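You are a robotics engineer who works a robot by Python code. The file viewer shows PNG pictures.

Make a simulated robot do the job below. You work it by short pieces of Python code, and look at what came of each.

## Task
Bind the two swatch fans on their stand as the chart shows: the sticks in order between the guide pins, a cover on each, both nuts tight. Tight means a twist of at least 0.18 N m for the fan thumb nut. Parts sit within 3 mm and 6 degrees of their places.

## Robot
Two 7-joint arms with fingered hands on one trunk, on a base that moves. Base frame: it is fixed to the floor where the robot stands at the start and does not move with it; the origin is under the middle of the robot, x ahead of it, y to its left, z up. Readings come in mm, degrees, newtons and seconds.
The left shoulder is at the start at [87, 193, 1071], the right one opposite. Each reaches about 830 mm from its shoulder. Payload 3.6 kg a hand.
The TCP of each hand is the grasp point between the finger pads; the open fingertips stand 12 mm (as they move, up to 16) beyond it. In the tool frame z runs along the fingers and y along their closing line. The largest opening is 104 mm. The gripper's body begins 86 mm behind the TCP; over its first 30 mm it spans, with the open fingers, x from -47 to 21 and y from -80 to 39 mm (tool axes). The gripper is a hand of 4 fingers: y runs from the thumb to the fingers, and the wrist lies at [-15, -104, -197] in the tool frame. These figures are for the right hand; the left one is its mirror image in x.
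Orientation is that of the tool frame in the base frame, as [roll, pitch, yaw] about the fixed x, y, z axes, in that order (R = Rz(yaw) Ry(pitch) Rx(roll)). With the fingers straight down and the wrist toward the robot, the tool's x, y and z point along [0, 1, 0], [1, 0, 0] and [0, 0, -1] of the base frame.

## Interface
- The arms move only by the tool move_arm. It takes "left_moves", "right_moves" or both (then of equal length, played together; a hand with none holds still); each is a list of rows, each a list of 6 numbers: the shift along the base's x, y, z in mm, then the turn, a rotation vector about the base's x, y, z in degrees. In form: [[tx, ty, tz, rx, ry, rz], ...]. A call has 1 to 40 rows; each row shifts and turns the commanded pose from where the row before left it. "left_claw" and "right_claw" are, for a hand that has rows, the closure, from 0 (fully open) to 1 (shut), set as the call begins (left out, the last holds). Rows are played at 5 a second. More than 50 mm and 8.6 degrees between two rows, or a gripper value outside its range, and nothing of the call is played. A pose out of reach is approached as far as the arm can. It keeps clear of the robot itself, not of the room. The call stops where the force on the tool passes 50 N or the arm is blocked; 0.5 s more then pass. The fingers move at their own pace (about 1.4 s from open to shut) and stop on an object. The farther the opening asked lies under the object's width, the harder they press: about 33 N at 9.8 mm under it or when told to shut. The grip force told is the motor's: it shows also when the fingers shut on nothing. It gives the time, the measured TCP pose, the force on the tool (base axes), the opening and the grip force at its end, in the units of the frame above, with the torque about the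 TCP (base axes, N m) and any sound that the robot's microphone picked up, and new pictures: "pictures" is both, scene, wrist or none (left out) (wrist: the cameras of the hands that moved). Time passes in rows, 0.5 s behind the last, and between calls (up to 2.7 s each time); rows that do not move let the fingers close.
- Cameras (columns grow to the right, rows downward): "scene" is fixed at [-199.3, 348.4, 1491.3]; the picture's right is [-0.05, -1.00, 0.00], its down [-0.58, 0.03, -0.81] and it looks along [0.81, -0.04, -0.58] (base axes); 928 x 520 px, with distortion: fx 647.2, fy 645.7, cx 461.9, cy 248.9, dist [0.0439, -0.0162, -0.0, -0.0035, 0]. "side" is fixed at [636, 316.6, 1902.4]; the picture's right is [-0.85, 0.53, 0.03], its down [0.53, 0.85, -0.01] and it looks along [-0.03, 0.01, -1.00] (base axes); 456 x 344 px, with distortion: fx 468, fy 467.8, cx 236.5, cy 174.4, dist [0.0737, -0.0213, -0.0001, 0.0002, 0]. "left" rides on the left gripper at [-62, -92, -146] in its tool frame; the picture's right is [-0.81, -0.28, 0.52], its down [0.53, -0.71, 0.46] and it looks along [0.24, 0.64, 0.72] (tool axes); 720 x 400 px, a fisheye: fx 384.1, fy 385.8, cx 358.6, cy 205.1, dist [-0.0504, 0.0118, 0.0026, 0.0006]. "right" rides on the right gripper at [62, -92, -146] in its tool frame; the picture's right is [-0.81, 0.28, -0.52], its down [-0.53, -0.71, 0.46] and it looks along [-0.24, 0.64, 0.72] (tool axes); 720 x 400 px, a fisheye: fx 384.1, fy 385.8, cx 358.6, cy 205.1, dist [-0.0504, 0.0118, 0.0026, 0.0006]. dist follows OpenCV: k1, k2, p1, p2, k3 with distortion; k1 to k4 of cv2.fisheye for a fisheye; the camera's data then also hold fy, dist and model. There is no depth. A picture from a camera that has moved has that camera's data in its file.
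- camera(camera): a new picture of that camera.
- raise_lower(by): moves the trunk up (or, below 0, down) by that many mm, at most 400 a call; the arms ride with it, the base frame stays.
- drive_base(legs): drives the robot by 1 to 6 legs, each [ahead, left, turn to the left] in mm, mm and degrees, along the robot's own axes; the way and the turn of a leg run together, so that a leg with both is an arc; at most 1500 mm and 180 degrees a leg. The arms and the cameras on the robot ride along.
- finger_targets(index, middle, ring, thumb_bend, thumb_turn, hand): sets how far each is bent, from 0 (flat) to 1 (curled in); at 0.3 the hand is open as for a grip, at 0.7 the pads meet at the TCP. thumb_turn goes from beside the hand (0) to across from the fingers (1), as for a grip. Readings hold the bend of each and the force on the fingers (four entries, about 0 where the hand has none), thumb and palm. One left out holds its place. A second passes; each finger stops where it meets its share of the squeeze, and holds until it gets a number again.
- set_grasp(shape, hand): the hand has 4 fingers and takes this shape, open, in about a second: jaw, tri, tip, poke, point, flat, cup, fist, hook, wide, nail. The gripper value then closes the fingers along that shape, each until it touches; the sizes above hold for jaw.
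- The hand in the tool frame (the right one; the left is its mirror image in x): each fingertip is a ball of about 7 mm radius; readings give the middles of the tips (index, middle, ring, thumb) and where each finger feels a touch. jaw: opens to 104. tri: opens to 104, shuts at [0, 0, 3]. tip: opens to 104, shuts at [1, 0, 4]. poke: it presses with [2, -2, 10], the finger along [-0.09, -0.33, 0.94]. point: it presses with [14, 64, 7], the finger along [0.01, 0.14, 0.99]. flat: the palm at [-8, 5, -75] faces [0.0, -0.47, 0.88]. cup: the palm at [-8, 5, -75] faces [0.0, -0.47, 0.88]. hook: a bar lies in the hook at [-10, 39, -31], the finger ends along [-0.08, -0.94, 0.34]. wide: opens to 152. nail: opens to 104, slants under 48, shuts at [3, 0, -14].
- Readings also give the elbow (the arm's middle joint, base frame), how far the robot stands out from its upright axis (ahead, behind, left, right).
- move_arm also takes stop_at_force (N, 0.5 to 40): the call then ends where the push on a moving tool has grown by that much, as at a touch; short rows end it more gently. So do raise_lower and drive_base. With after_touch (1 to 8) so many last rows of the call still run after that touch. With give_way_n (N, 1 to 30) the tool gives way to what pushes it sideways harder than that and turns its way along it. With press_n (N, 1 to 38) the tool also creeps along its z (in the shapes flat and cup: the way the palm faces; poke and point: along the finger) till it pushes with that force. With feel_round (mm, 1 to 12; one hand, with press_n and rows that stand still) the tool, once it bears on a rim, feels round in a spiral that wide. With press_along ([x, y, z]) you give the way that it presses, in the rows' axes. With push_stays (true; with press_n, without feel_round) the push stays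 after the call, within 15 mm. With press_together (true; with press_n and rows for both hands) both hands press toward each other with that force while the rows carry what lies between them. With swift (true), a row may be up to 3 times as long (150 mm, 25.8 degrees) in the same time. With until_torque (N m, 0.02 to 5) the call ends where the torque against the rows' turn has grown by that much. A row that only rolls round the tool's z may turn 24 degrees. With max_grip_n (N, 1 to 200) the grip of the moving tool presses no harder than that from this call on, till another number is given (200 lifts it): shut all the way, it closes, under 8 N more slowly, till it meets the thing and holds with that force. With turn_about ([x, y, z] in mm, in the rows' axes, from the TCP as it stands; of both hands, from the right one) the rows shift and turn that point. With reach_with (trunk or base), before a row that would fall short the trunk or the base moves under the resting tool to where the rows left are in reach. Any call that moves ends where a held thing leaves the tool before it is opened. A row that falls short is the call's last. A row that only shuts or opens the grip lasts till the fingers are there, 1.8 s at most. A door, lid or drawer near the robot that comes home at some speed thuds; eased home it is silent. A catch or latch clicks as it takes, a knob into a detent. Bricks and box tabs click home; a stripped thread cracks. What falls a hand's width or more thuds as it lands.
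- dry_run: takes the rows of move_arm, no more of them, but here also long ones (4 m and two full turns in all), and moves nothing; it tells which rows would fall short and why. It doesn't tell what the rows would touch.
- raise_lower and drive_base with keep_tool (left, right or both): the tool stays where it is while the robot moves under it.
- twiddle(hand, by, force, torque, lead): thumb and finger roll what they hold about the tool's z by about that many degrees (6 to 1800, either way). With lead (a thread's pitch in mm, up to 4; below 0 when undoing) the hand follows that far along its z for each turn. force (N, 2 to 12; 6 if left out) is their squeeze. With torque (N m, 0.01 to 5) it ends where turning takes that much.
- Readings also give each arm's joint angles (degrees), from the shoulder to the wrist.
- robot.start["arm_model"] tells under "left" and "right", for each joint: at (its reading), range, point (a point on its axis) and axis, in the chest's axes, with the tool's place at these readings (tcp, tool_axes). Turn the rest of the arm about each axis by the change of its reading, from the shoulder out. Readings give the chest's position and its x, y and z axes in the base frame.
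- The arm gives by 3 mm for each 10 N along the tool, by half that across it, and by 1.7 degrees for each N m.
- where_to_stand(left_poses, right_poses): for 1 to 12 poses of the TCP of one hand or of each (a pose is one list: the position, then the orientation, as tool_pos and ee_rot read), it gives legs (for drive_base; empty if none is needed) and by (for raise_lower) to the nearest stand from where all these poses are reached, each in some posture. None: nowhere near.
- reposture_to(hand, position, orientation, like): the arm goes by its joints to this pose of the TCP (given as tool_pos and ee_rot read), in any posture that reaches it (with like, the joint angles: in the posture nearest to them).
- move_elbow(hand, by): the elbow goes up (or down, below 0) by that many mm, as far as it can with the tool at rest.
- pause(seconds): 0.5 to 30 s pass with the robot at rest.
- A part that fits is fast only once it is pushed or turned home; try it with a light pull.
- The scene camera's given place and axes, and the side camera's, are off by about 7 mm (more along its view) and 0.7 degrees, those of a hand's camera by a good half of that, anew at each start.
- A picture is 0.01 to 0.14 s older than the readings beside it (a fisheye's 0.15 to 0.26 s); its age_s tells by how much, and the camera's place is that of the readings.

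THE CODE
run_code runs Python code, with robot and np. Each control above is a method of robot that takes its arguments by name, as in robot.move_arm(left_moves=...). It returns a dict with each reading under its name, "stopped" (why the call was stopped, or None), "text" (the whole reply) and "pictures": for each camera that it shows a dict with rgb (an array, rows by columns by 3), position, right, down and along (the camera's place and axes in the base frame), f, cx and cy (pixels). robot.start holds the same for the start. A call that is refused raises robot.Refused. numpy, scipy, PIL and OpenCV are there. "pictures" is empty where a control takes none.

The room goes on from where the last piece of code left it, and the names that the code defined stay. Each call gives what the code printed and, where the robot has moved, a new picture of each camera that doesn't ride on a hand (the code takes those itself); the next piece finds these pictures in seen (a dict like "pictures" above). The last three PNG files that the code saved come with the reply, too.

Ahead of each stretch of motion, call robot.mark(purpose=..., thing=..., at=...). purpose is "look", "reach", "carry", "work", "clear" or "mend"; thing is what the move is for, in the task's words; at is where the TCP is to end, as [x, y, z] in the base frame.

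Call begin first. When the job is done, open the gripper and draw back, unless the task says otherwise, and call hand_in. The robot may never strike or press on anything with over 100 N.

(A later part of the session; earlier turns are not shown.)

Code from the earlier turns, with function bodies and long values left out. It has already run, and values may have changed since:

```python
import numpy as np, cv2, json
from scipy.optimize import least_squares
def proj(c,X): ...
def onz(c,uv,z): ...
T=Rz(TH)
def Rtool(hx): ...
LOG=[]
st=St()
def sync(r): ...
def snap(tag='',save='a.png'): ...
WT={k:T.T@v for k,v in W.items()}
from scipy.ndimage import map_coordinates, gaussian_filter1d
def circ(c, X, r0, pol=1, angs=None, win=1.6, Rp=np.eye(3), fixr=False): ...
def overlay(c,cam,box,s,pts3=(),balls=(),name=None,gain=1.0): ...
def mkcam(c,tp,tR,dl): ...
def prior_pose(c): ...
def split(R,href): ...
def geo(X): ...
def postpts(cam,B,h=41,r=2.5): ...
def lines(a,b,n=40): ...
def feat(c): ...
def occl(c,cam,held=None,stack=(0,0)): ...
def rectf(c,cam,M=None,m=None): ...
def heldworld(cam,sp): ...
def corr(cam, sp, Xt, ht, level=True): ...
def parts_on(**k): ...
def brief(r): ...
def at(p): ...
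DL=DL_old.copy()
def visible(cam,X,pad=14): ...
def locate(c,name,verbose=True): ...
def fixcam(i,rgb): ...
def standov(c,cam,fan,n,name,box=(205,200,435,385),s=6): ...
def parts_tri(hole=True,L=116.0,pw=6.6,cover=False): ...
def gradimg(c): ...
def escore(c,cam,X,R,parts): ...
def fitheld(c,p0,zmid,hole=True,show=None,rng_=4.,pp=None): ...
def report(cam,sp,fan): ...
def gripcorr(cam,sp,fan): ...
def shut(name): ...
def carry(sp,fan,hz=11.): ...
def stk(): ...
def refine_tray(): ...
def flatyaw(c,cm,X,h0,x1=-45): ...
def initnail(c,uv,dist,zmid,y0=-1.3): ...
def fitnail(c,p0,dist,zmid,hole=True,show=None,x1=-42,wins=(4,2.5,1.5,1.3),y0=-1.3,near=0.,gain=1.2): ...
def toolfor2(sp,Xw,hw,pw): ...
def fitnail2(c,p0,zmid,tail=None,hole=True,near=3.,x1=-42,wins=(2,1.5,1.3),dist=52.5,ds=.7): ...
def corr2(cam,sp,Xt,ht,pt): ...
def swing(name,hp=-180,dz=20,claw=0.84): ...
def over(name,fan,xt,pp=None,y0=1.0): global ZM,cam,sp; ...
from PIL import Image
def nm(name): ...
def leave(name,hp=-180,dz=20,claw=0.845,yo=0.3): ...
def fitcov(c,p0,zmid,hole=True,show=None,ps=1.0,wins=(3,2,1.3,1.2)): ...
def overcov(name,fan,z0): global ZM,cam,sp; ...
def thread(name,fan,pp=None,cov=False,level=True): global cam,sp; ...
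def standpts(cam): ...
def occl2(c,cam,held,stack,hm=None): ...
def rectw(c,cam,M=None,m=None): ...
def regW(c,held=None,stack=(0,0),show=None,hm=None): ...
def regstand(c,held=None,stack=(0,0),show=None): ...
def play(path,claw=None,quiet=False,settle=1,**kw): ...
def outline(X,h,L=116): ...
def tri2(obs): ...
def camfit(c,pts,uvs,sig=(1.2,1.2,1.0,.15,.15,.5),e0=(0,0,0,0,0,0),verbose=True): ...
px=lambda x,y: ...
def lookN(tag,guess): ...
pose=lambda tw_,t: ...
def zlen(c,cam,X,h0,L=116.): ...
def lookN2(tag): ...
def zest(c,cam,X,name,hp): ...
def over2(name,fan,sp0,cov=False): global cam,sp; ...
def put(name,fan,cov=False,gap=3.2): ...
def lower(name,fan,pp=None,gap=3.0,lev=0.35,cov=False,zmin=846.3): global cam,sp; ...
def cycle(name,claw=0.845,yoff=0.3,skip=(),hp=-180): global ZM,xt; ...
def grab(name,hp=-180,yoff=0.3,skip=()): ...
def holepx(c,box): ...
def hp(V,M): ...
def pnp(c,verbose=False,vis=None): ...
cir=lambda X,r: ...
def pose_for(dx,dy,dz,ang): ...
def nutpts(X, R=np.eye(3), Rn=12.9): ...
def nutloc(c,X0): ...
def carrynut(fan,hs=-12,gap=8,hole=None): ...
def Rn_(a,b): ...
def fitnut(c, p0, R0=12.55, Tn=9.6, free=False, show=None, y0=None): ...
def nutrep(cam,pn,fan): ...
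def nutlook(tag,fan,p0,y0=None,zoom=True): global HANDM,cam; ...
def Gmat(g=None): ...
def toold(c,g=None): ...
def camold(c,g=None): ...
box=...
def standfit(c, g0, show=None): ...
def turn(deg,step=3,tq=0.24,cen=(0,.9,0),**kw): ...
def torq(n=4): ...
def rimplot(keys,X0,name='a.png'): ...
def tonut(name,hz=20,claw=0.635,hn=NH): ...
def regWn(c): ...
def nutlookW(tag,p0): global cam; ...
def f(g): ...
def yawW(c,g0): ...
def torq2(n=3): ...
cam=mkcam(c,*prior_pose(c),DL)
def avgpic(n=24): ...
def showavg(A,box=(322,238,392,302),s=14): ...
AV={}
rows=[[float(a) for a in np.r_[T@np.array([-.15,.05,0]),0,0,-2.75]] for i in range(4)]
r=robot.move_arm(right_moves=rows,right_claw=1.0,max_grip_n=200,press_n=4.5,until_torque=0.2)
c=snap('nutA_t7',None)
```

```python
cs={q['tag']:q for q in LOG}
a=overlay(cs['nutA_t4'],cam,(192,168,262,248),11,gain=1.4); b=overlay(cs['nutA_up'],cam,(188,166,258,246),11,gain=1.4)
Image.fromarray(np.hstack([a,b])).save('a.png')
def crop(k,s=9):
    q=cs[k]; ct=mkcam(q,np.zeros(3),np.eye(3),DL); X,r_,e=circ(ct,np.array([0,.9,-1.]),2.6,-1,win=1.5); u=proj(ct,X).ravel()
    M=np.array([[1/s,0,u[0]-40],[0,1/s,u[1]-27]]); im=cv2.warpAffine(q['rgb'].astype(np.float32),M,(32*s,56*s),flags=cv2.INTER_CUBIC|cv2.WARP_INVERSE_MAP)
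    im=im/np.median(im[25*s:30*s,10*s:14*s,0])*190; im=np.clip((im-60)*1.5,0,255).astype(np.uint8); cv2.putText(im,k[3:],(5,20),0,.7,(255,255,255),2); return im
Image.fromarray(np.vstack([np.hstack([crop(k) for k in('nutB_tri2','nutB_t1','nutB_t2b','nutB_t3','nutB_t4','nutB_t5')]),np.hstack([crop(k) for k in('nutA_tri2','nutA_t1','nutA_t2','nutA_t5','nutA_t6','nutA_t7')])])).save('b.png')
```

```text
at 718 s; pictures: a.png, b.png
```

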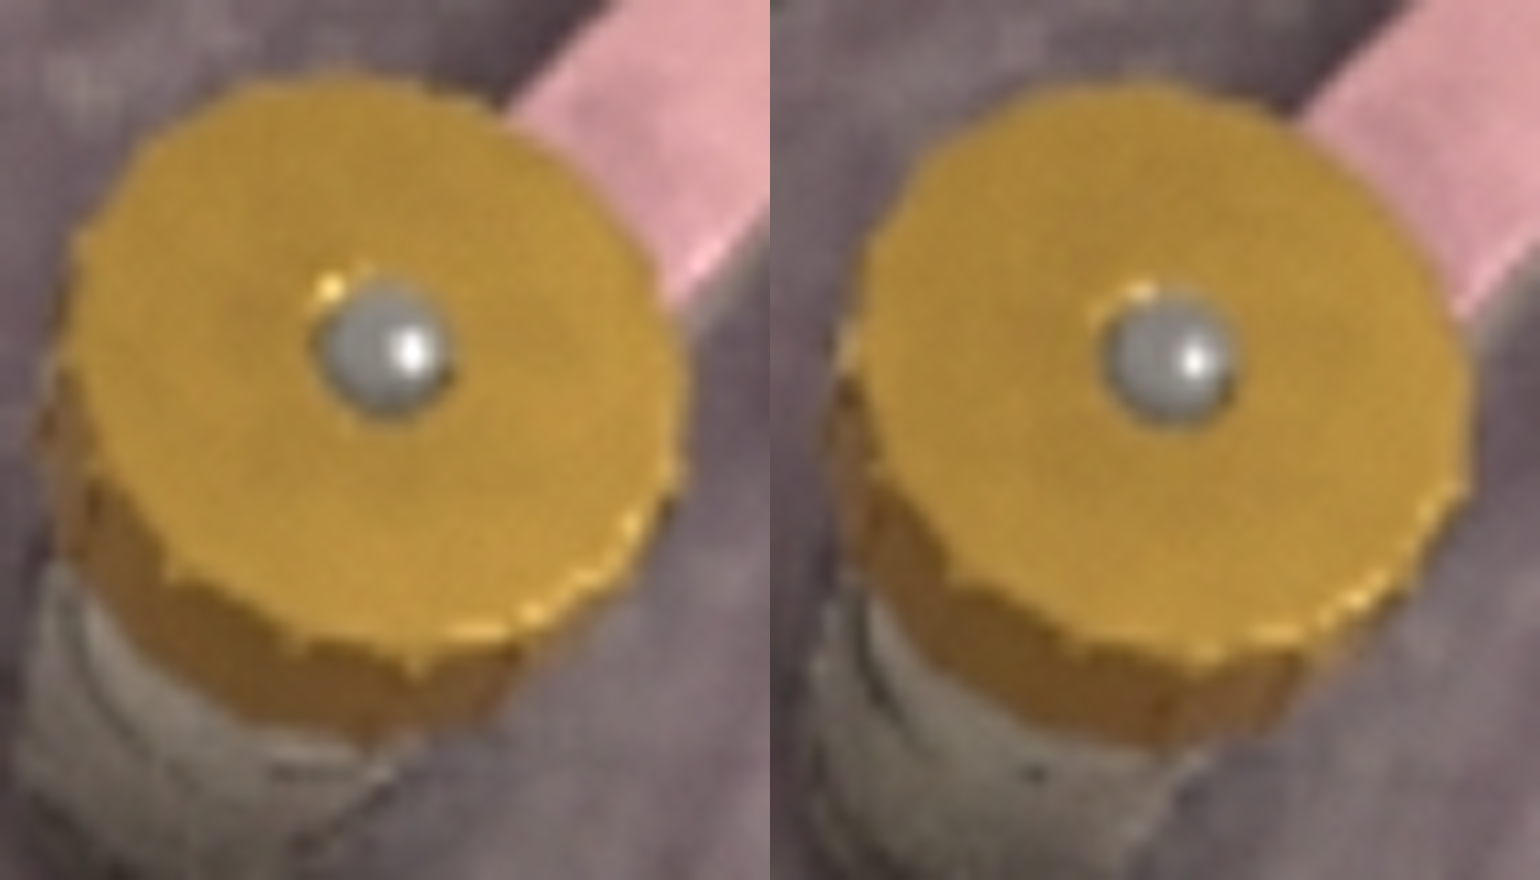

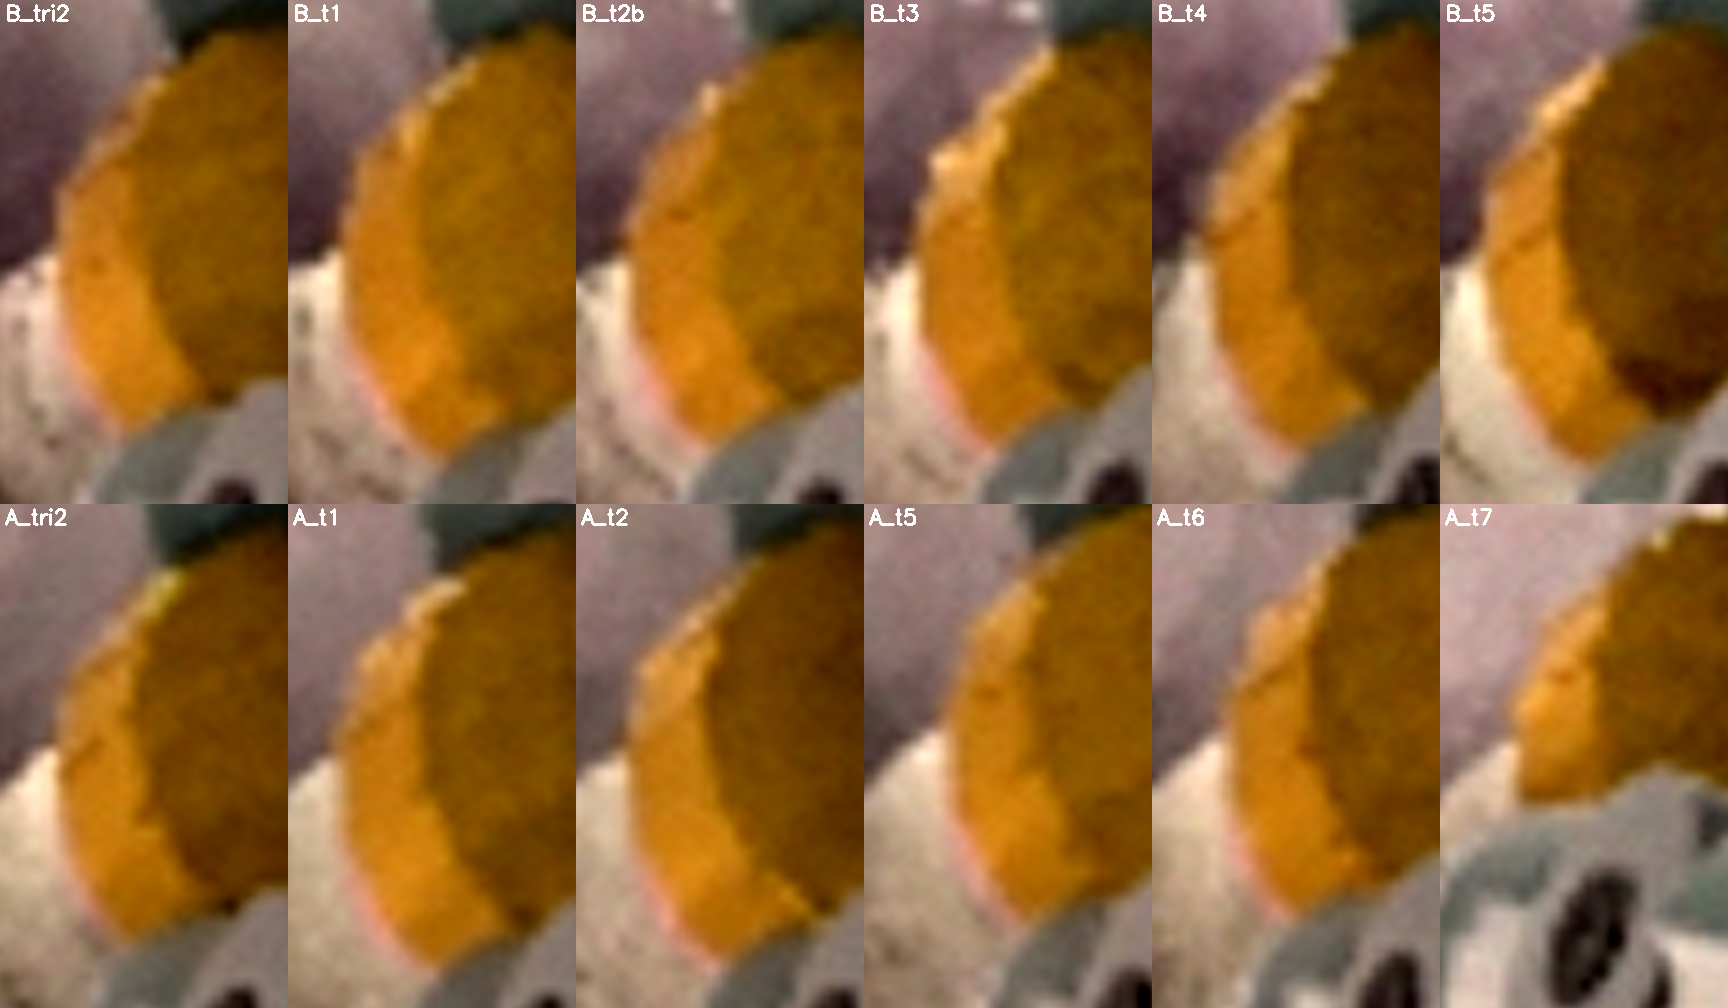

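```python
sync(st.r); print(st.p,st.h); p0=st.p.copy(); h0,t0=split(st.R,st.h); HT=10
cen=np.array([0,.9,0]); Xc=p0+Rtool(h0)@cen
path=[(p0,h0,t0),(p0+[0,0,.8],h0+1,t0)]+[(Xc-Rtool(h)@cen+[0,0,1.6],h,t0*0) for h in np.linspace(h0+4,HT,6)]
r=play(path,claw=0.66,max_grip_n=24); print(r['right_fingertips'])
c=snap('nutA_re2',None); cam=mkcam(c,*prior_pose(c),DL); ct=mkcam(c,np.zeros(3),np.eye(3),DL)
zt=cam['tp'][2]-871.0; print(zt)
overlay(c,ct,(270,190,450,370),6,pts3=nutpts(np.array([0,.9,zt]))[::2],name='a.png',gain=1.4);
```

```text
[ 698.07 -525.9   868.5 ] -30.901314813854153
t 720.6 tcp [ 697.2 -526.   868.9] hx 9.6 | cmd [ 697.4 -525.8  870.1] 10.0 | F [-0.6  0.4  0. ] M [ 0.01 -0.    0.  ] w 34.1 g 0.1 ff [0.0, 0.0, 0.0, 0.0, 0.1] touch None
[[8.6, 24.7, 3.9], [-9.3, 24.0, 3.8], [-25.1, -6.6, -55.0], [-0.1, -26.0, 2.8]]
-2.6271532364821724
at 721 s; pictures: scene, side, a.png
```

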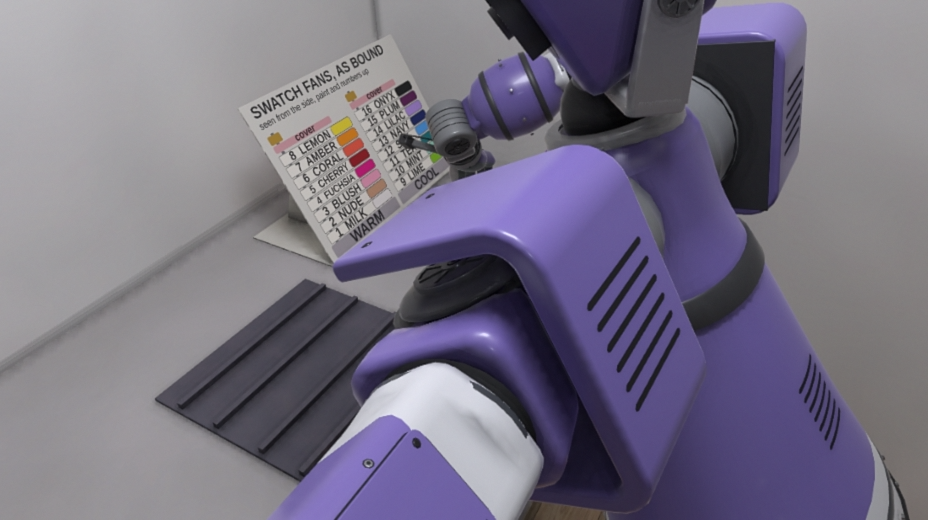

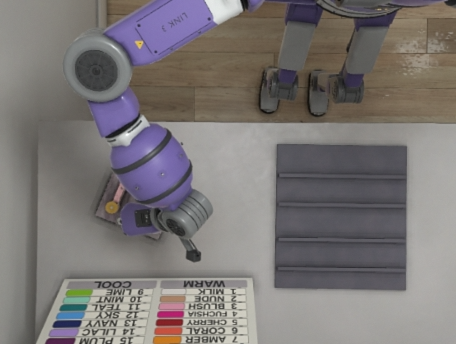

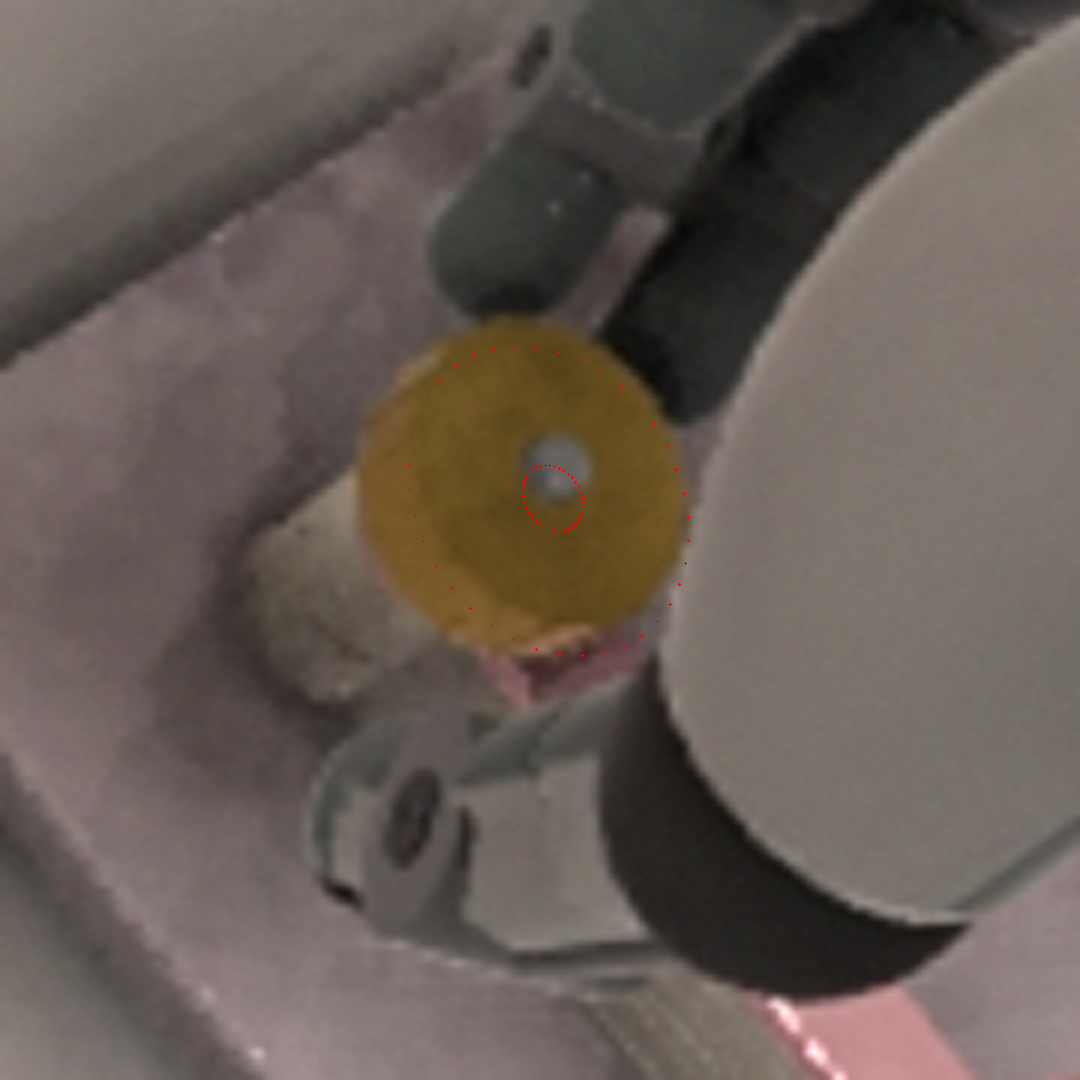

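```python
Xt=np.ravel(onz(ct,np.array([362.5,267.5]),-2.7)); Xi=np.ravel(onz(ct,np.array([359.2,274.4]),-1.0)); print(Xt,Xi)
d=Xt-Xi; print(d); assert np.linalg.norm(d)<4
p=st.p+st.R@d
r=play([(p,HT)]*2,settle=0)
c=snap('nutA_re3',None); overlay(c,ct,(270,190,450,370),6,pts3=nutpts(np.array([0,.9,-.7]))[::2],name='a.png',gain=1.4);
```

```text
[ 0.48  3.54 -2.7 ] [ 0.24  0.33 -1.  ]
[ 0.23  3.21 -1.7 ]
t 721.3 tcp [ 697.9 -529.   870.4] hx 9.4 | cmd [ 698.2 -528.9  871.8] 10.0 | F [ 0.4  0.  -0.2] M [ 0.01 -0.01  0.  ] w 34.1 g 0.0 ff [0.0, 0.0, 0.0, 0.1, 0.1] touch None
at 721 s; pictures: scene, side, a.png
```

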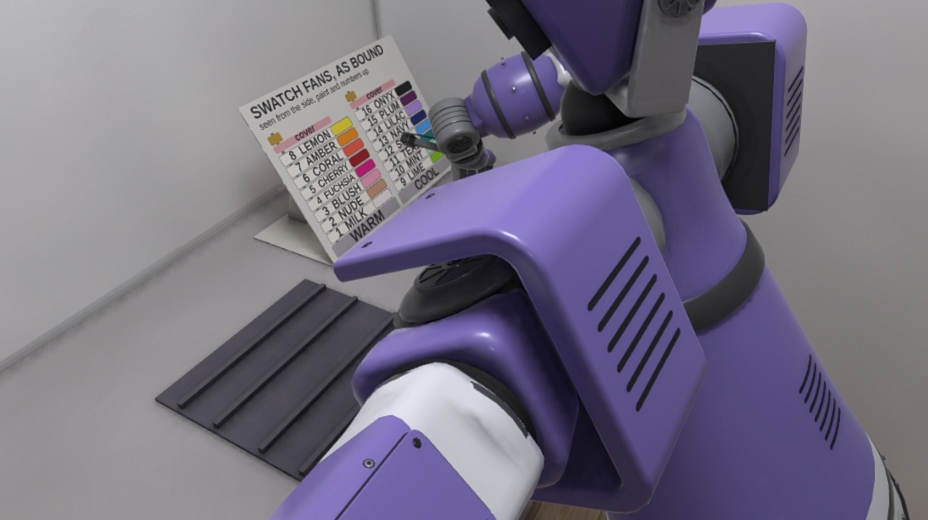

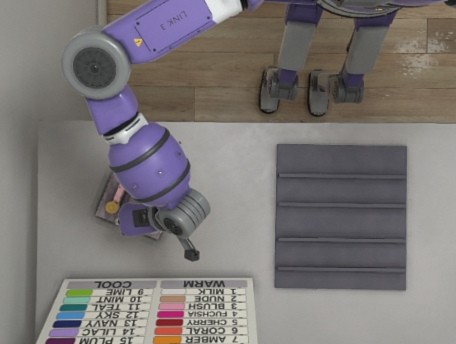

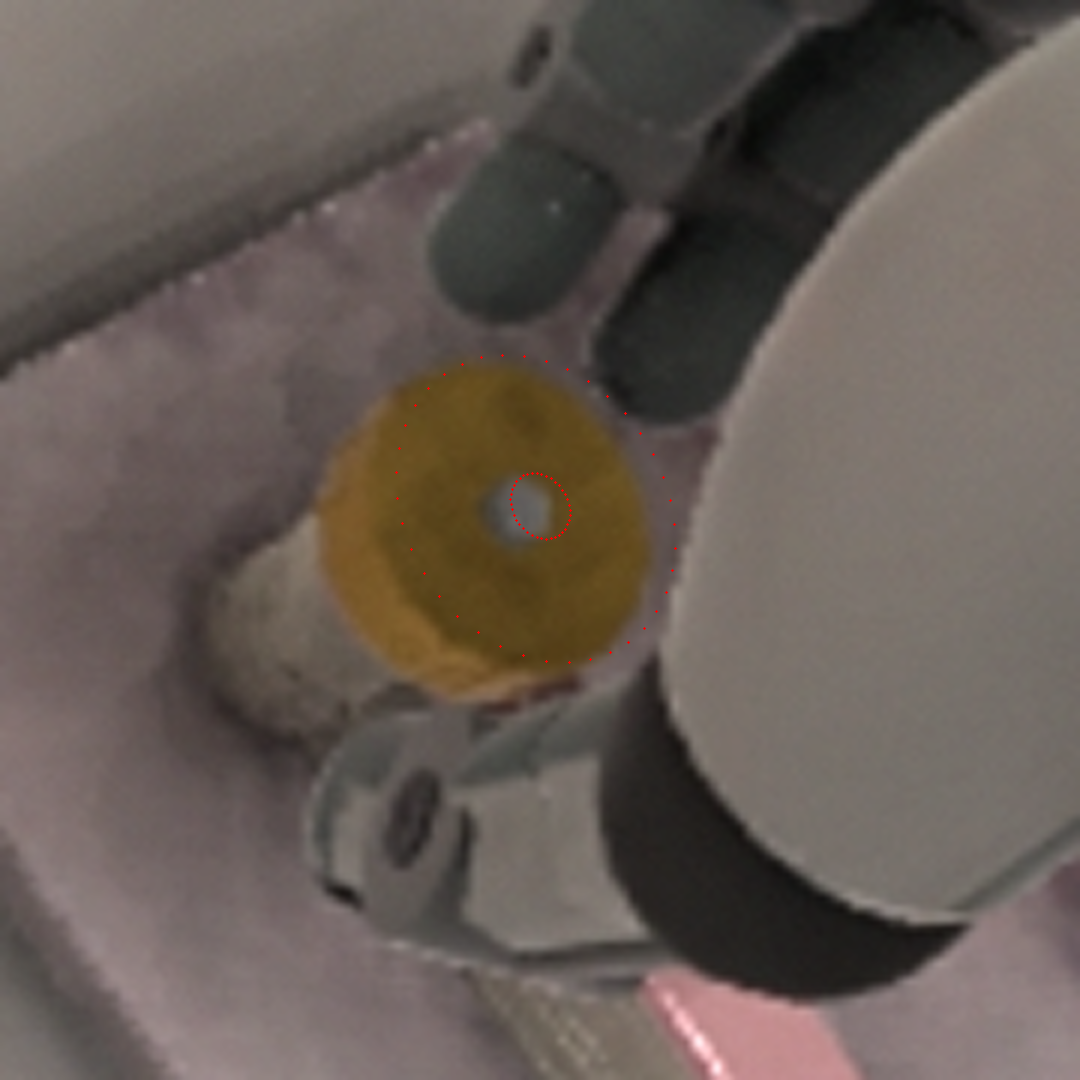

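```python
Xt=np.ravel(onz(ct,np.array([355.8,274.8]),-0.6)); d=Xt-Xi; print(d)
p=st.p+st.R@(d*[.85,.85,1])
r=play([(p,HT)]*3,claw=1.0,max_grip_n=24); print(r['right_fingertips'])
assert r['right_width']>13 and min(r['right_finger forces'][:2])>3
c=snap('nutA_g4',None)
r=turn(24,step=4,tq=0.38,press_n=4.5,cen=(0,.6,0))
torq2(3)
c=snap('nutA_t8',None); cs={q['tag']:q for q in LOG}
overlay(c,camold(c),(200,150,560,400),4,pts3=[box,cir(WT['postWt'],12.9),cir(WT['postCt'],12.9)],name='a.png',gain=1.3);
```

```text
[ 1.42 -0.91  0.4 ]
t 722.6 tcp [ 697.7 -527.8  869.1] hx 9.4 | cmd [ 699.3 -527.9  871.4] 10.0 | F [0.1 2.3 0.3] M [-0.01  0.   -0.07] w 14.9 g 24.2 ff [10.4, 8.9, 0.0, 0.0, 21.6] touch [[7.0, 11.3, 3.7], [-6.8, 11.1, 3.0], None, [-0.3, -12.2, 3.7]]
[[10.4, 14.1, 4.0], [-10.2, 14.3, 3.3], [-24.6, -7.0, -58.7], [0.5, -17.2, 2.4]]
t 724.2 tcp [ 701.  -528.1  869.1] hx -14.1 | cmd [ 699.5 -527.9  871.4] -14.0 | F [4.5 0.9 4.1] M [-0.05 -0.02  0.24] w 12.9 g 23.7 ff [18.3, 11.0, 0.0, 0.0, 24.2] touch [[5.9, 10.2, 3.8], [-9.0, 11.1, 3.9], None, [-4.6, -11.5, 2.8]]
[[9.1, 11.9, 4.9], [-11.1, 15.2, 3.7], [-25.3, -4.4, -65.5], [-6.0, -15.0, 1.4]]
[[6.0, 10.9, 3.6], [-6.9, 11.1, 2.7], None, [-4.1, -11.3, 2.8]] [-0.01 -0.03  0.21] [ 1.7 -0.1  3.8] [21.7, 14.2, 0.1, 0.0, 25.2, 0.1]
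[[6.0, 10.2, 4.5], [-6.3, 11.6, 3.2], None, [-3.0, -10.8, 3.0]] [ 0.01 -0.03  0.24] [0.8 1.1 3.7] [21.7, 13.4, 0.0, 0.1, 26.5, 0.0]
[[6.5, 11.3, 4.1], [-6.3, 10.6, 3.1], None, [0.6, -11.4, 3.2]] [-0.05 -0.05  0.23] [-0.3  0.7  3.8] [23.3, 14.0, 0.0, 0.0, 26.2, 0.0]
mean Mz 0.227
at 726 s; pictures: scene, side, a.png
```

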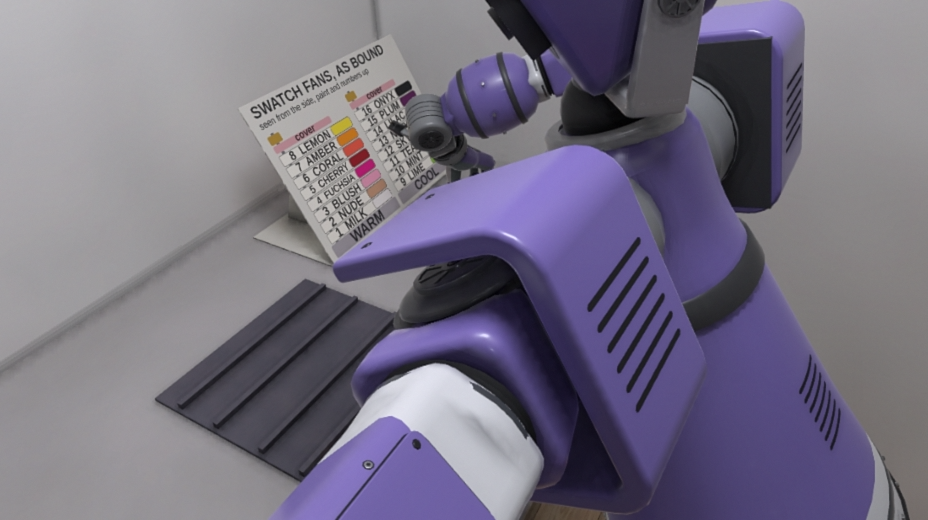

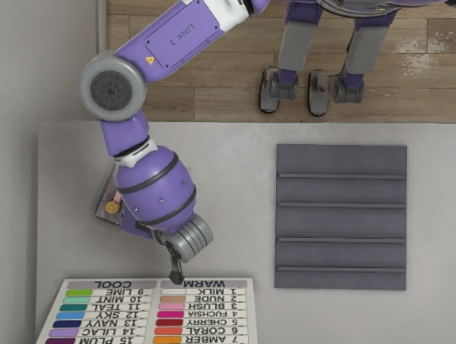

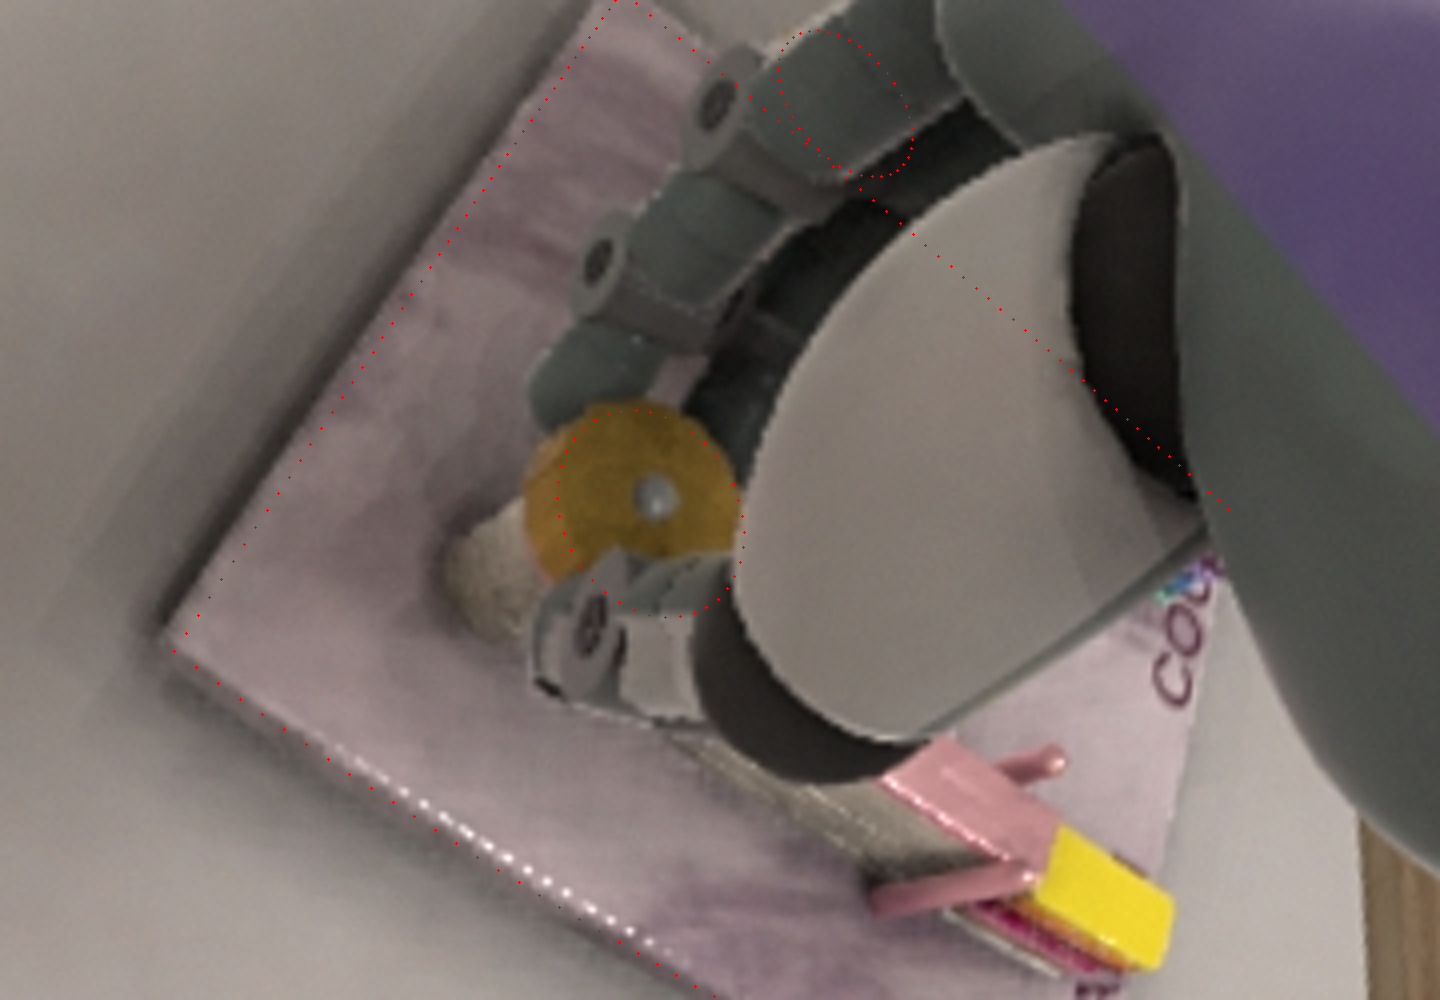

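```python
r=turn(14,step=3.5,tq=0.14,press_n=4.5,cen=(-.8,.6,0))
torq2(2)
```

```text
t 726.9 tcp [ 699.9 -527.8  868.7] hx -28.1 | cmd [ 699.6 -528.2  871.4] -28.0 | F [-1.6  3.4  4.7] M [0.  0.  0.2] w 12.5 g 24.4 ff [16.5, 15.0, 0.1, 0.0, 25.7] touch [[7.0, 10.0, 4.0], [-6.4, 11.3, 3.0], None, [3.5, -11.7, 2.6]]
[[9.9, 10.9, 4.2], [-9.6, 13.7, 2.3], [-25.3, -4.4, -65.5], [2.2, -17.5, 3.1]]
[[6.5, 9.8, 3.7], [-6.2, 11.1, 3.2], None, [2.2, -11.6, 2.7]] [0.   0.   0.16] [-0.4  3.6  4.3] [16.6, 14.9, 0.0, 0.0, 25.6, 0.0]
[[6.3, 9.9, 4.0], [-6.2, 10.5, 1.9], None, [2.7, -12.2, 2.4]] [-0.   -0.05  0.16] [-0.8  2.9  3.8] [16.7, 14.9, 0.1, 0.0, 25.6, 0.0]
mean Mz 0.16
at 728 s; pictures: scene, side
```

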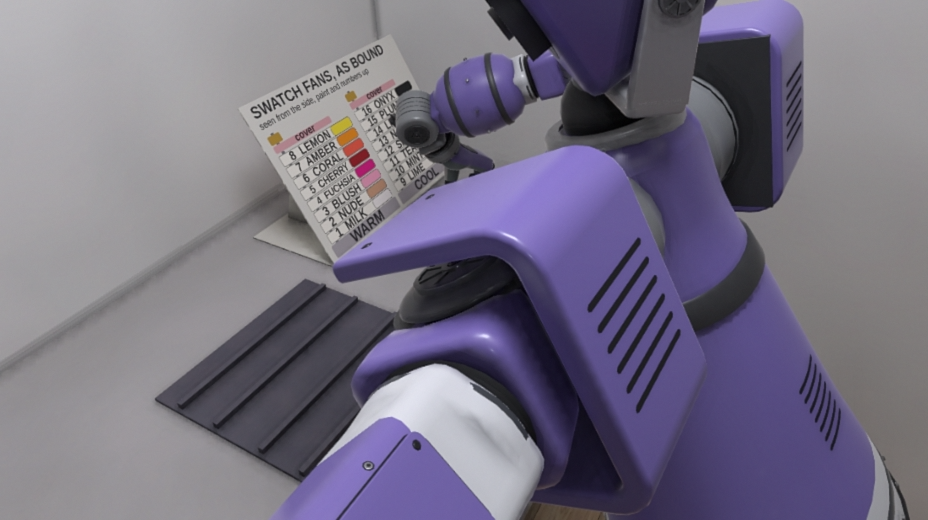

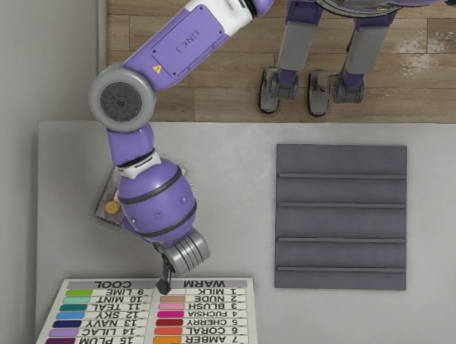

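```python
c=snap('nutA_t9',None); cs={q['tag']:q for q in LOG}
def rgbs(c,cam,P):
    uv=proj(cam,P.reshape(-1,3)); im=c['rgb'].astype(np.float32)
    return np.stack([map_coordinates(im[...,k],[uv[:,1],uv[:,0]],order=3,mode='nearest') for k in range(3)],-1).reshape(P.shape[:-1]+(3,))
def findnut(c,X0,search=16):
    cam=mkcam(c,*prior_pose(c),DL); g=np.arange(-search,search+.1,.5); A,B=np.meshgrid(g,g,indexing='ij'); C=np.array(X0,float)+np.stack([A,B,0*A],-1)
    a=np.radians(np.arange(0,360,45)); D=np.c_[np.cos(a),np.sin(a),0*a]
    im=c['rgb'].astype(np.float32); yel=(im[...,0]+im[...,1]-2*im[...,2])/(im.sum(-1)+20)
    def S(P): uv=proj(cam,P.reshape(-1,3)); return map_coordinates(yel,[uv[:,1],uv[:,0]],order=1,mode='nearest').reshape(P.shape[:-1])
    sc=np.median(S(C[:,:,None,:]+D*4.5),2)-S(C[:,:,None,:]+D*1.2).mean(2); i,j=np.unravel_index(sc.argmax(),sc.shape); return cam,C[i,j],sc.max()
def ribphase(c,X0,R=12.5,dbg=None):
    cam,X,s_=findnut(c,X0); v=cam['position']-X; X=X-v*[1,1,0]/v[2]*(-.0)
    a=np.radians(np.arange(0,360,1.)); D=np.c_[np.cos(a),np.sin(a),0*a]; rs=np.arange(9.5,15.6,.1)
    for it in range(3):
        I=rgbs(c,cam,X+D[:,None,:]*rs[None,:,None]); G=np.sqrt((gaussian_filter1d(I,3,axis=1,order=1,mode='nearest')**2).sum(-1))
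        W_=np.exp(-((rs-R)/(1.6 if it<2 else 1.1))**2/2); k=(G*W_).argmax(1)
        ins=I[:,5:15].mean(1); ok=((ins[:,0]+ins[:,1]-2*ins[:,2])/(ins.sum(1)+20)>.45); g=G[np.arange(360),k]; w=ok*np.clip(g/np.median(g[ok]),0,1)**2
        Gp=np.clip(G*W_-.5*(G*W_).max(1,keepdims=True),0,None); re=(Gp*rs).sum(1)/Gp.sum(1)
        s=least_squares(lambda p:w*(re-p[2]-D[:,:2]@p[:2]),[0,0,R],loss='soft_l1',f_scale=.2); X=X+np.r_[s.x[:2],0]; R=s.x[2]
    res=re-R; w=w*(abs(res)<.9); sm=gaussian_filter1d(res*w,12,mode='wrap')/(gaussian_filter1d(w,12,mode='wrap')+1e-6); res=res-sm
    Z=lambda n:(w*res*np.exp(1j*n*a)).sum()/w.sum()*2
    z=Z(16); noise=np.sqrt(np.mean([abs(Z(n))**2 for n in(11,12,13,19,20,21)]))
    return np.degrees(np.angle(z))/16,abs(z),noise,w.sum(),X,R,s_
for k in ['nutB_hov','nutB_tri','nutB_tri2','nutB_t1','nutB_t2b','nutB_t3','nutB_t4','nutB_t5','nutB_done']:
    o=ribphase(cs[k],[669.5,-600,871.0]); print(k,'phase %.1f amp %.2f noise %.2f n %.0f'%o[:4],o[4].round(1),round(o[5],2),round(o[6],2))
for k,X0 in [('nutA_over2',(669.5,-602)),('nutA_t3',(664,-607)),('nutA_t4',(670,-602)),('nutA_up',(670,-602))]:
    o=ribphase(cs[k],list(X0)+[871.]); print('C in',k,'phase %.1f amp %.2f noise %.2f n %.0f'%o[:4],o[4].round(1),round(o[5],2),round(o[6],2))
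for k in ['nutA_hov','nutA_tri','nutA_tri2','nutA_t1','nutA_t2','nutA_re','nutA_t3','nutA_t4','nutA_up','nutA_hov2','nutA_tri3','nutA_t5','nutA_t6','nutA_t7','nutA_re2','nutA_re3','nutA_g4','nutA_t8','nutA_t9']:
    o=ribphase(cs[k],[693,-529,871.0]); print(k,'phase %.1f amp %.2f noise %.2f n %.0f'%o[:4],o[4].round(1),round(o[5],2),round(o[6],2))
```

```text
nutB_hov phase -1.2 amp 0.07 noise 0.03 n 287 [ 669.9 -598.7  871. ] 12.97 0.44
nutB_tri phase 0.2 amp 0.11 noise 0.08 n 291 [ 669.9 -598.7  871. ] 13.2 0.45
nutB_tri2 phase -3.0 amp 0.05 noise 0.04 n 192 [ 670.2 -597.9  871. ] 13.02 0.44
nutB_t1 phase -2.3 amp 0.05 noise 0.07 n 217 [ 670.7 -598.9  871. ] 12.87 0.45
nutB_t2b phase 6.7 amp 0.08 noise 0.06 n 176 [ 670.  -597.6  871. ] 12.91 0.45
nutB_t3 phase 7.1 amp 0.01 noise 0.06 n 148 [ 669.3 -598.8  871. ] 12.81 0.46
nutB_t4 phase 4.5 amp 0.10 noise 0.06 n 157 [ 669.9 -600.3  871. ] 12.75 0.46
nutB_t5 phase 1.5 amp 0.11 noise 0.05 n 155 [ 669.  -602.7  871. ] 12.76 0.46
nutB_done phase 0.1 amp 0.08 noise 0.06 n 219 [ 670.6 -603.   871. ] 12.9 0.44
C in nutA_over2 phase -10.5 amp 0.02 noise 0.05 n 180 [ 670.7 -601.7  871. ] 12.84 0.39
C in nutA_t3 phase 1.0 amp 0.06 noise 0.04 n 300 [ 660.3 -604.6  871. ] 12.94 0.42
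C in nutA_t4 phase -0.2 amp 0.15 noise 0.02 n 302 [ 670.3 -602.   871. ] 12.85 0.44
C in nutA_up phase -0.5 amp 0.14 noise 0.03 n 301 [ 670.1 -601.5  871. ] 12.8 0.44
nutA_hov phase -7.4 amp 0.09 noise 0.03 n 277 [ 686.4 -530.5  871. ] 13.03 0.44
nutA_tri phase -8.1 amp 0.08 noise 0.03 n 299 [ 685.9 -529.7  871. ] 12.92 0.44
nutA_tri2 phase -8.6 amp 0.12 noise 0.08 n 194 [ 685.9 -529.7  871. ] 13.33 0.44
nutA_t1 phase -4.0 amp 0.05 noise 0.06 n 214 [ 686.8 -530.1  871. ] 12.87 0.44
nutA_t2 phase -0.2 amp 0.08 noise 0.04 n 214 [ 686.2 -529.7  871. ] 12.77 0.45
nutA_re phase 0.1 amp 0.05 noise 0.07 n 263 [ 686.4 -529.8  871. ] 12.73 0.45
nutA_t3 phase -7.1 amp 0.07 noise 0.08 n 129 [ 686.7 -529.5  871. ] 12.57 0.46
nutA_t4 phase -4.7 amp 0.04 noise 0.07 n 100 [ 698.9 -526.8  871. ] 13.24 0.44
nutA_up phase -5.2 amp 0.07 noise 0.07 n 151 [ 698.7 -526.6  871. ] 13.09 0.45
nutA_hov2 phase -5.4 amp 0.04 noise 0.03 n 274 [ 699.6 -528.2  871. ] 12.59 0.43
nutA_tri3 phase -4.5 amp 0.12 noise 0.03 n 290 [ 699.1 -527.   871. ] 12.82 0.46
nutA_t5 phase 7.0 amp 0.06 noise 0.07 n 201 [ 699.1 -526.6  871. ] 13.15 0.46
nutA_t6 phase -8.1 amp 0.04 noise 0.06 n 192 [ 699.8 -526.5  871. ] 12.78 0.46
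nutA_t7 phase 3.8 amp 0.16 noise 0.10 n 133 [ 698.8 -527.6  871. ] 12.94 0.45
nutA_re2 phase 8.8 amp 0.07 noise 0.05 n 246 [ 698.9 -528.9  871. ] 13.14 0.45
nutA_re3 phase 2.0 amp 0.12 noise 0.03 n 292 [ 700.1 -527.3  871. ] 12.87 0.45
nutA_g4 phase 5.7 amp 0.04 noise 0.07 n 206 [ 698.1 -526.7  871. ] 12.96 0.44
nutA_t8 phase -1.8 amp 0.11 noise 0.08 n 180 [ 699.2 -528.4  871. ] 12.8 0.45
nutA_t9 phase -7.2 amp 0.03 noise 0.12 n 156 [ 699.  -527.3  871. ] 13.03 0.45
at 728 s; pictures: none, as the robot has not moved
```

```python
def torq2(n=3):
    A=[]
    for i in range(n):
        q=robot.pause(seconds=0.5); st.r=q; M=T.T@np.array(q['right_wrist_torque']); A.append(M[2]); print(q['right_touch'],M.round(2),(T.T@np.array(q['right_ft_force'])).round(1),q['right_finger forces'])
        ex=[l for l in q['text'].split('\n') if not l.startswith(('left_','right_','t:','trunk','robot x','stands','chest','stops so','right joints allow'))]
        if ex: print(ex)
    print('mean Mz',np.mean(A).round(3))
print(st.r['text'][-300:])
ct=mkcam(c,np.zeros(3),np.eye(3),DL); cam=mkcam(c,*prior_pose(c),DL)
o=ribphase(c,[693,-529,871.0]); Xw=o[4]; print('nut in tool',cam['tR'].T@(Xw-cam['tp']))
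sync(st.r); p0=st.p.copy(); h0,t0=split(st.R,st.h); HT=12
cen=np.array([0,.6,0]); Xc=Xw+(p0-cam['tp']); Xc[2]=870.6
path=[(p0,h0,t0),(p0+[0,0,.8],h0+1,t0)]+[(Xc-Rtool(h)@cen,h,t0*0) for h in np.linspace(h0+4,HT,6)]
r=play(path,claw=0.66,max_grip_n=17); print(r['right_fingertips'])
c=snap('nutA_re4',None); cam=mkcam(c,*prior_pose(c),DL)
o=ribphase(c,[693,-529,871.0]); print('phase %.1f amp %.2f noise %.2f'%o[:3],'nut in tool',cam['tR'].T@(o[4]-cam['tp']))
overlay(c,ct,(270,190,450,370),6,pts3=nutpts(np.array([0,.6,-.7]))[::2],name='a.png',gain=1.4);
```

```text
[693.5, 128.8, 1174.7]
trunk travel left (down, up): [-462.0, 74.0]
robot x, y, heading: [195.8, 166.1, 55.4]
stands out: [592.0, 260.0, 572.0, 492.0]
chest position: [219.0, 192.7, 1240.9]
chest axes: [[0.5307, 0.7636, -0.3678], [-0.8213, 0.5705, -0.0005], [0.2095, 0.3023, 0.9299]]
stops so far: 1
nut in tool [-0.63  0.32 -2.59]
t 730.8 tcp [ 697.8 -528.2  867.4] hx 11.8 | cmd [ 699.  -527.2  870.6] 12.0 | F [-0.1  0.1 -0.3] M [-0.03 -0.01  0.  ] w 36.5 g 0.0 ff [0.1, 0.1, 0.0, 0.0, 0.0] touch None
[[9.3, 24.5, 4.5], [-8.8, 25.3, 2.9], [-25.2, -7.2, -55.0], [-0.3, -26.0, 3.0]]
phase 1.6 amp 0.05 noise 0.07 nut in tool [ 0.58  0.63 -3.37]
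at 731 s; pictures: scene, side, a.png
```

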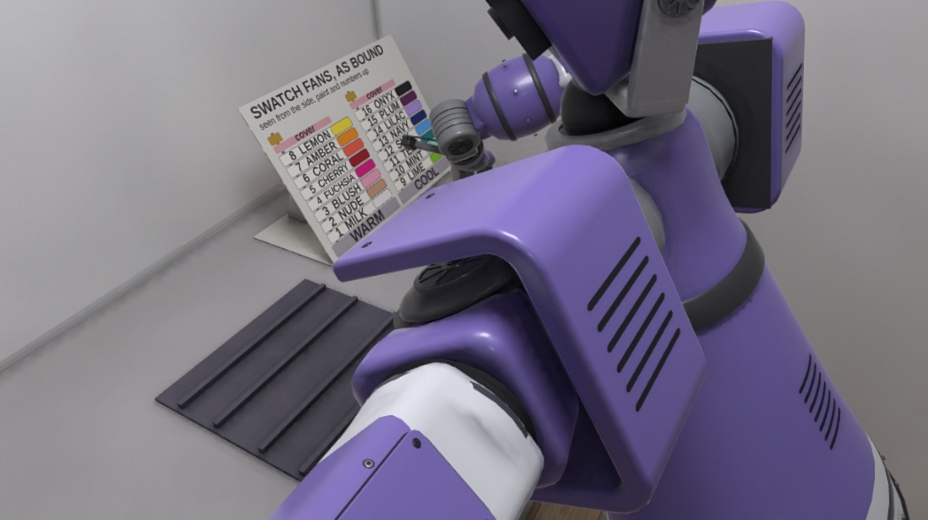

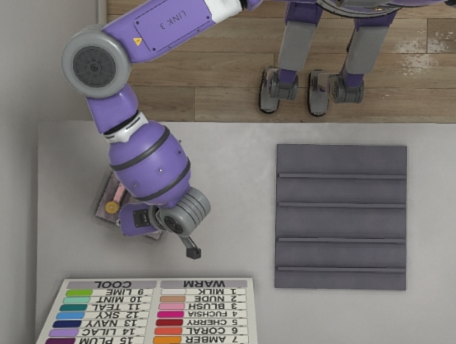

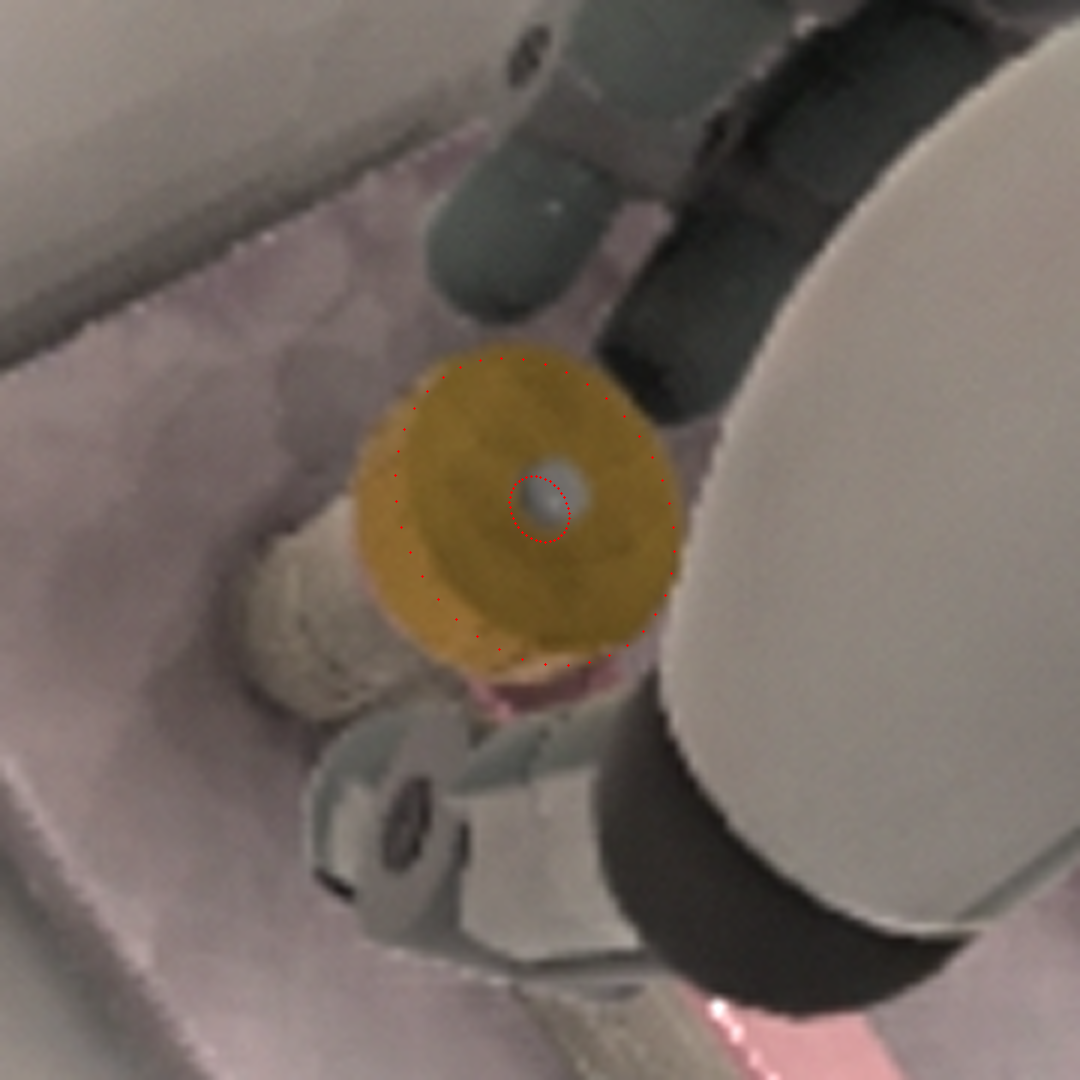

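```python
p=st.p+st.R@np.array([.4,0,-2.3])
r=play([(p,HT)]*4,claw=1.0,max_grip_n=17); print(r['right_fingertips'])
assert r['right_width']>13 and min(r['right_finger forces'][:2])>3
c=snap('nutA_g5',None)
r=turn(25,step=3.6,tq=0.38,press_n=3,cen=(0,.6,0))
torq2(3)
c=snap('nutA_t10',None); cs={q['tag']:q for q in LOG}
for k in('nutA_g5','nutA_t10'):
    o=ribphase(cs[k],[693,-529,871.0]); print(k,'phase %.1f amp %.2f noise %.2f'%o[:3])
Image.fromarray(np.hstack([overlay(cs[k],ct,(318,236,398,316),10,gain=1.8) for k in('nutA_g5','nutA_t10')])).save('a.png')
```

```text
t 732.2 tcp [ 697.6 -528.7  869.4] hx 11.6 | cmd [ 699.4 -527.1  872.9] 12.0 | F [-0.9 -0.7 -0.2] M [-0.07 -0.03  0.01] w 19.1 g 12.8 ff [5.4, 4.1, 0.0, 0.0, 9.4] touch [[8.1, 11.2, 3.8], [-6.0, 10.4, 2.9], None, [0.8, -12.4, 3.4]]
[[9.1, 16.3, 4.9], [-8.4, 15.5, 3.0], [-25.6, -7.4, -58.0], [0.3, -17.2, 3.8]]
t 734.3 tcp [ 697.5 -527.   869. ] hx -12.9 | cmd [ 699.7 -527.1  872.9] -13.0 | F [-2.4  1.9  3. ] M [-0.02 -0.05  0.16] w 16.8 g 16.7 ff [11.4, 5.5, 0.0, 0.1, 17.8] touch [[8.1, 11.1, 4.8], [-6.1, 9.9, 2.6], None, [-2.6, -12.5, 2.7]]
[[9.6, 14.8, 4.0], [-9.8, 13.6, 3.5], [-26.3, -5.3, -64.4], [-4.1, -16.2, 2.3]]
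[[6.6, 10.6, 4.2], [-5.8, 10.0, 3.2], None, [-1.9, -11.5, 2.1]] [-0.02  0.01  0.15] [-2.6  2.8  3.2] [11.6, 5.2, 0.0, 0.1, 17.7, 0.0]
[[7.0, 11.4, 4.3], [-7.3, 9.9, 2.1], None, [3.7, -11.5, 3.2]] [-0.04  0.04  0.11] [-0.9  2.7  3.5] [10.3, 7.8, 0.0, 0.1, 13.8, 0.0]
[[5.8, 11.1, 4.0], [-6.5, 11.3, 2.9], None, [4.1, -11.5, 4.0]] [-0.04  0.04  0.09] [-0.3  1.8  2.5] [13.4, 13.0, 0.0, 0.0, 15.6, 0.0]
mean Mz 0.117
nutA_g5 phase 2.9 amp 0.09 noise 0.07
nutA_t10 phase 3.3 amp 0.13 noise 0.09
at 736 s; pictures: scene, side, a.png
```

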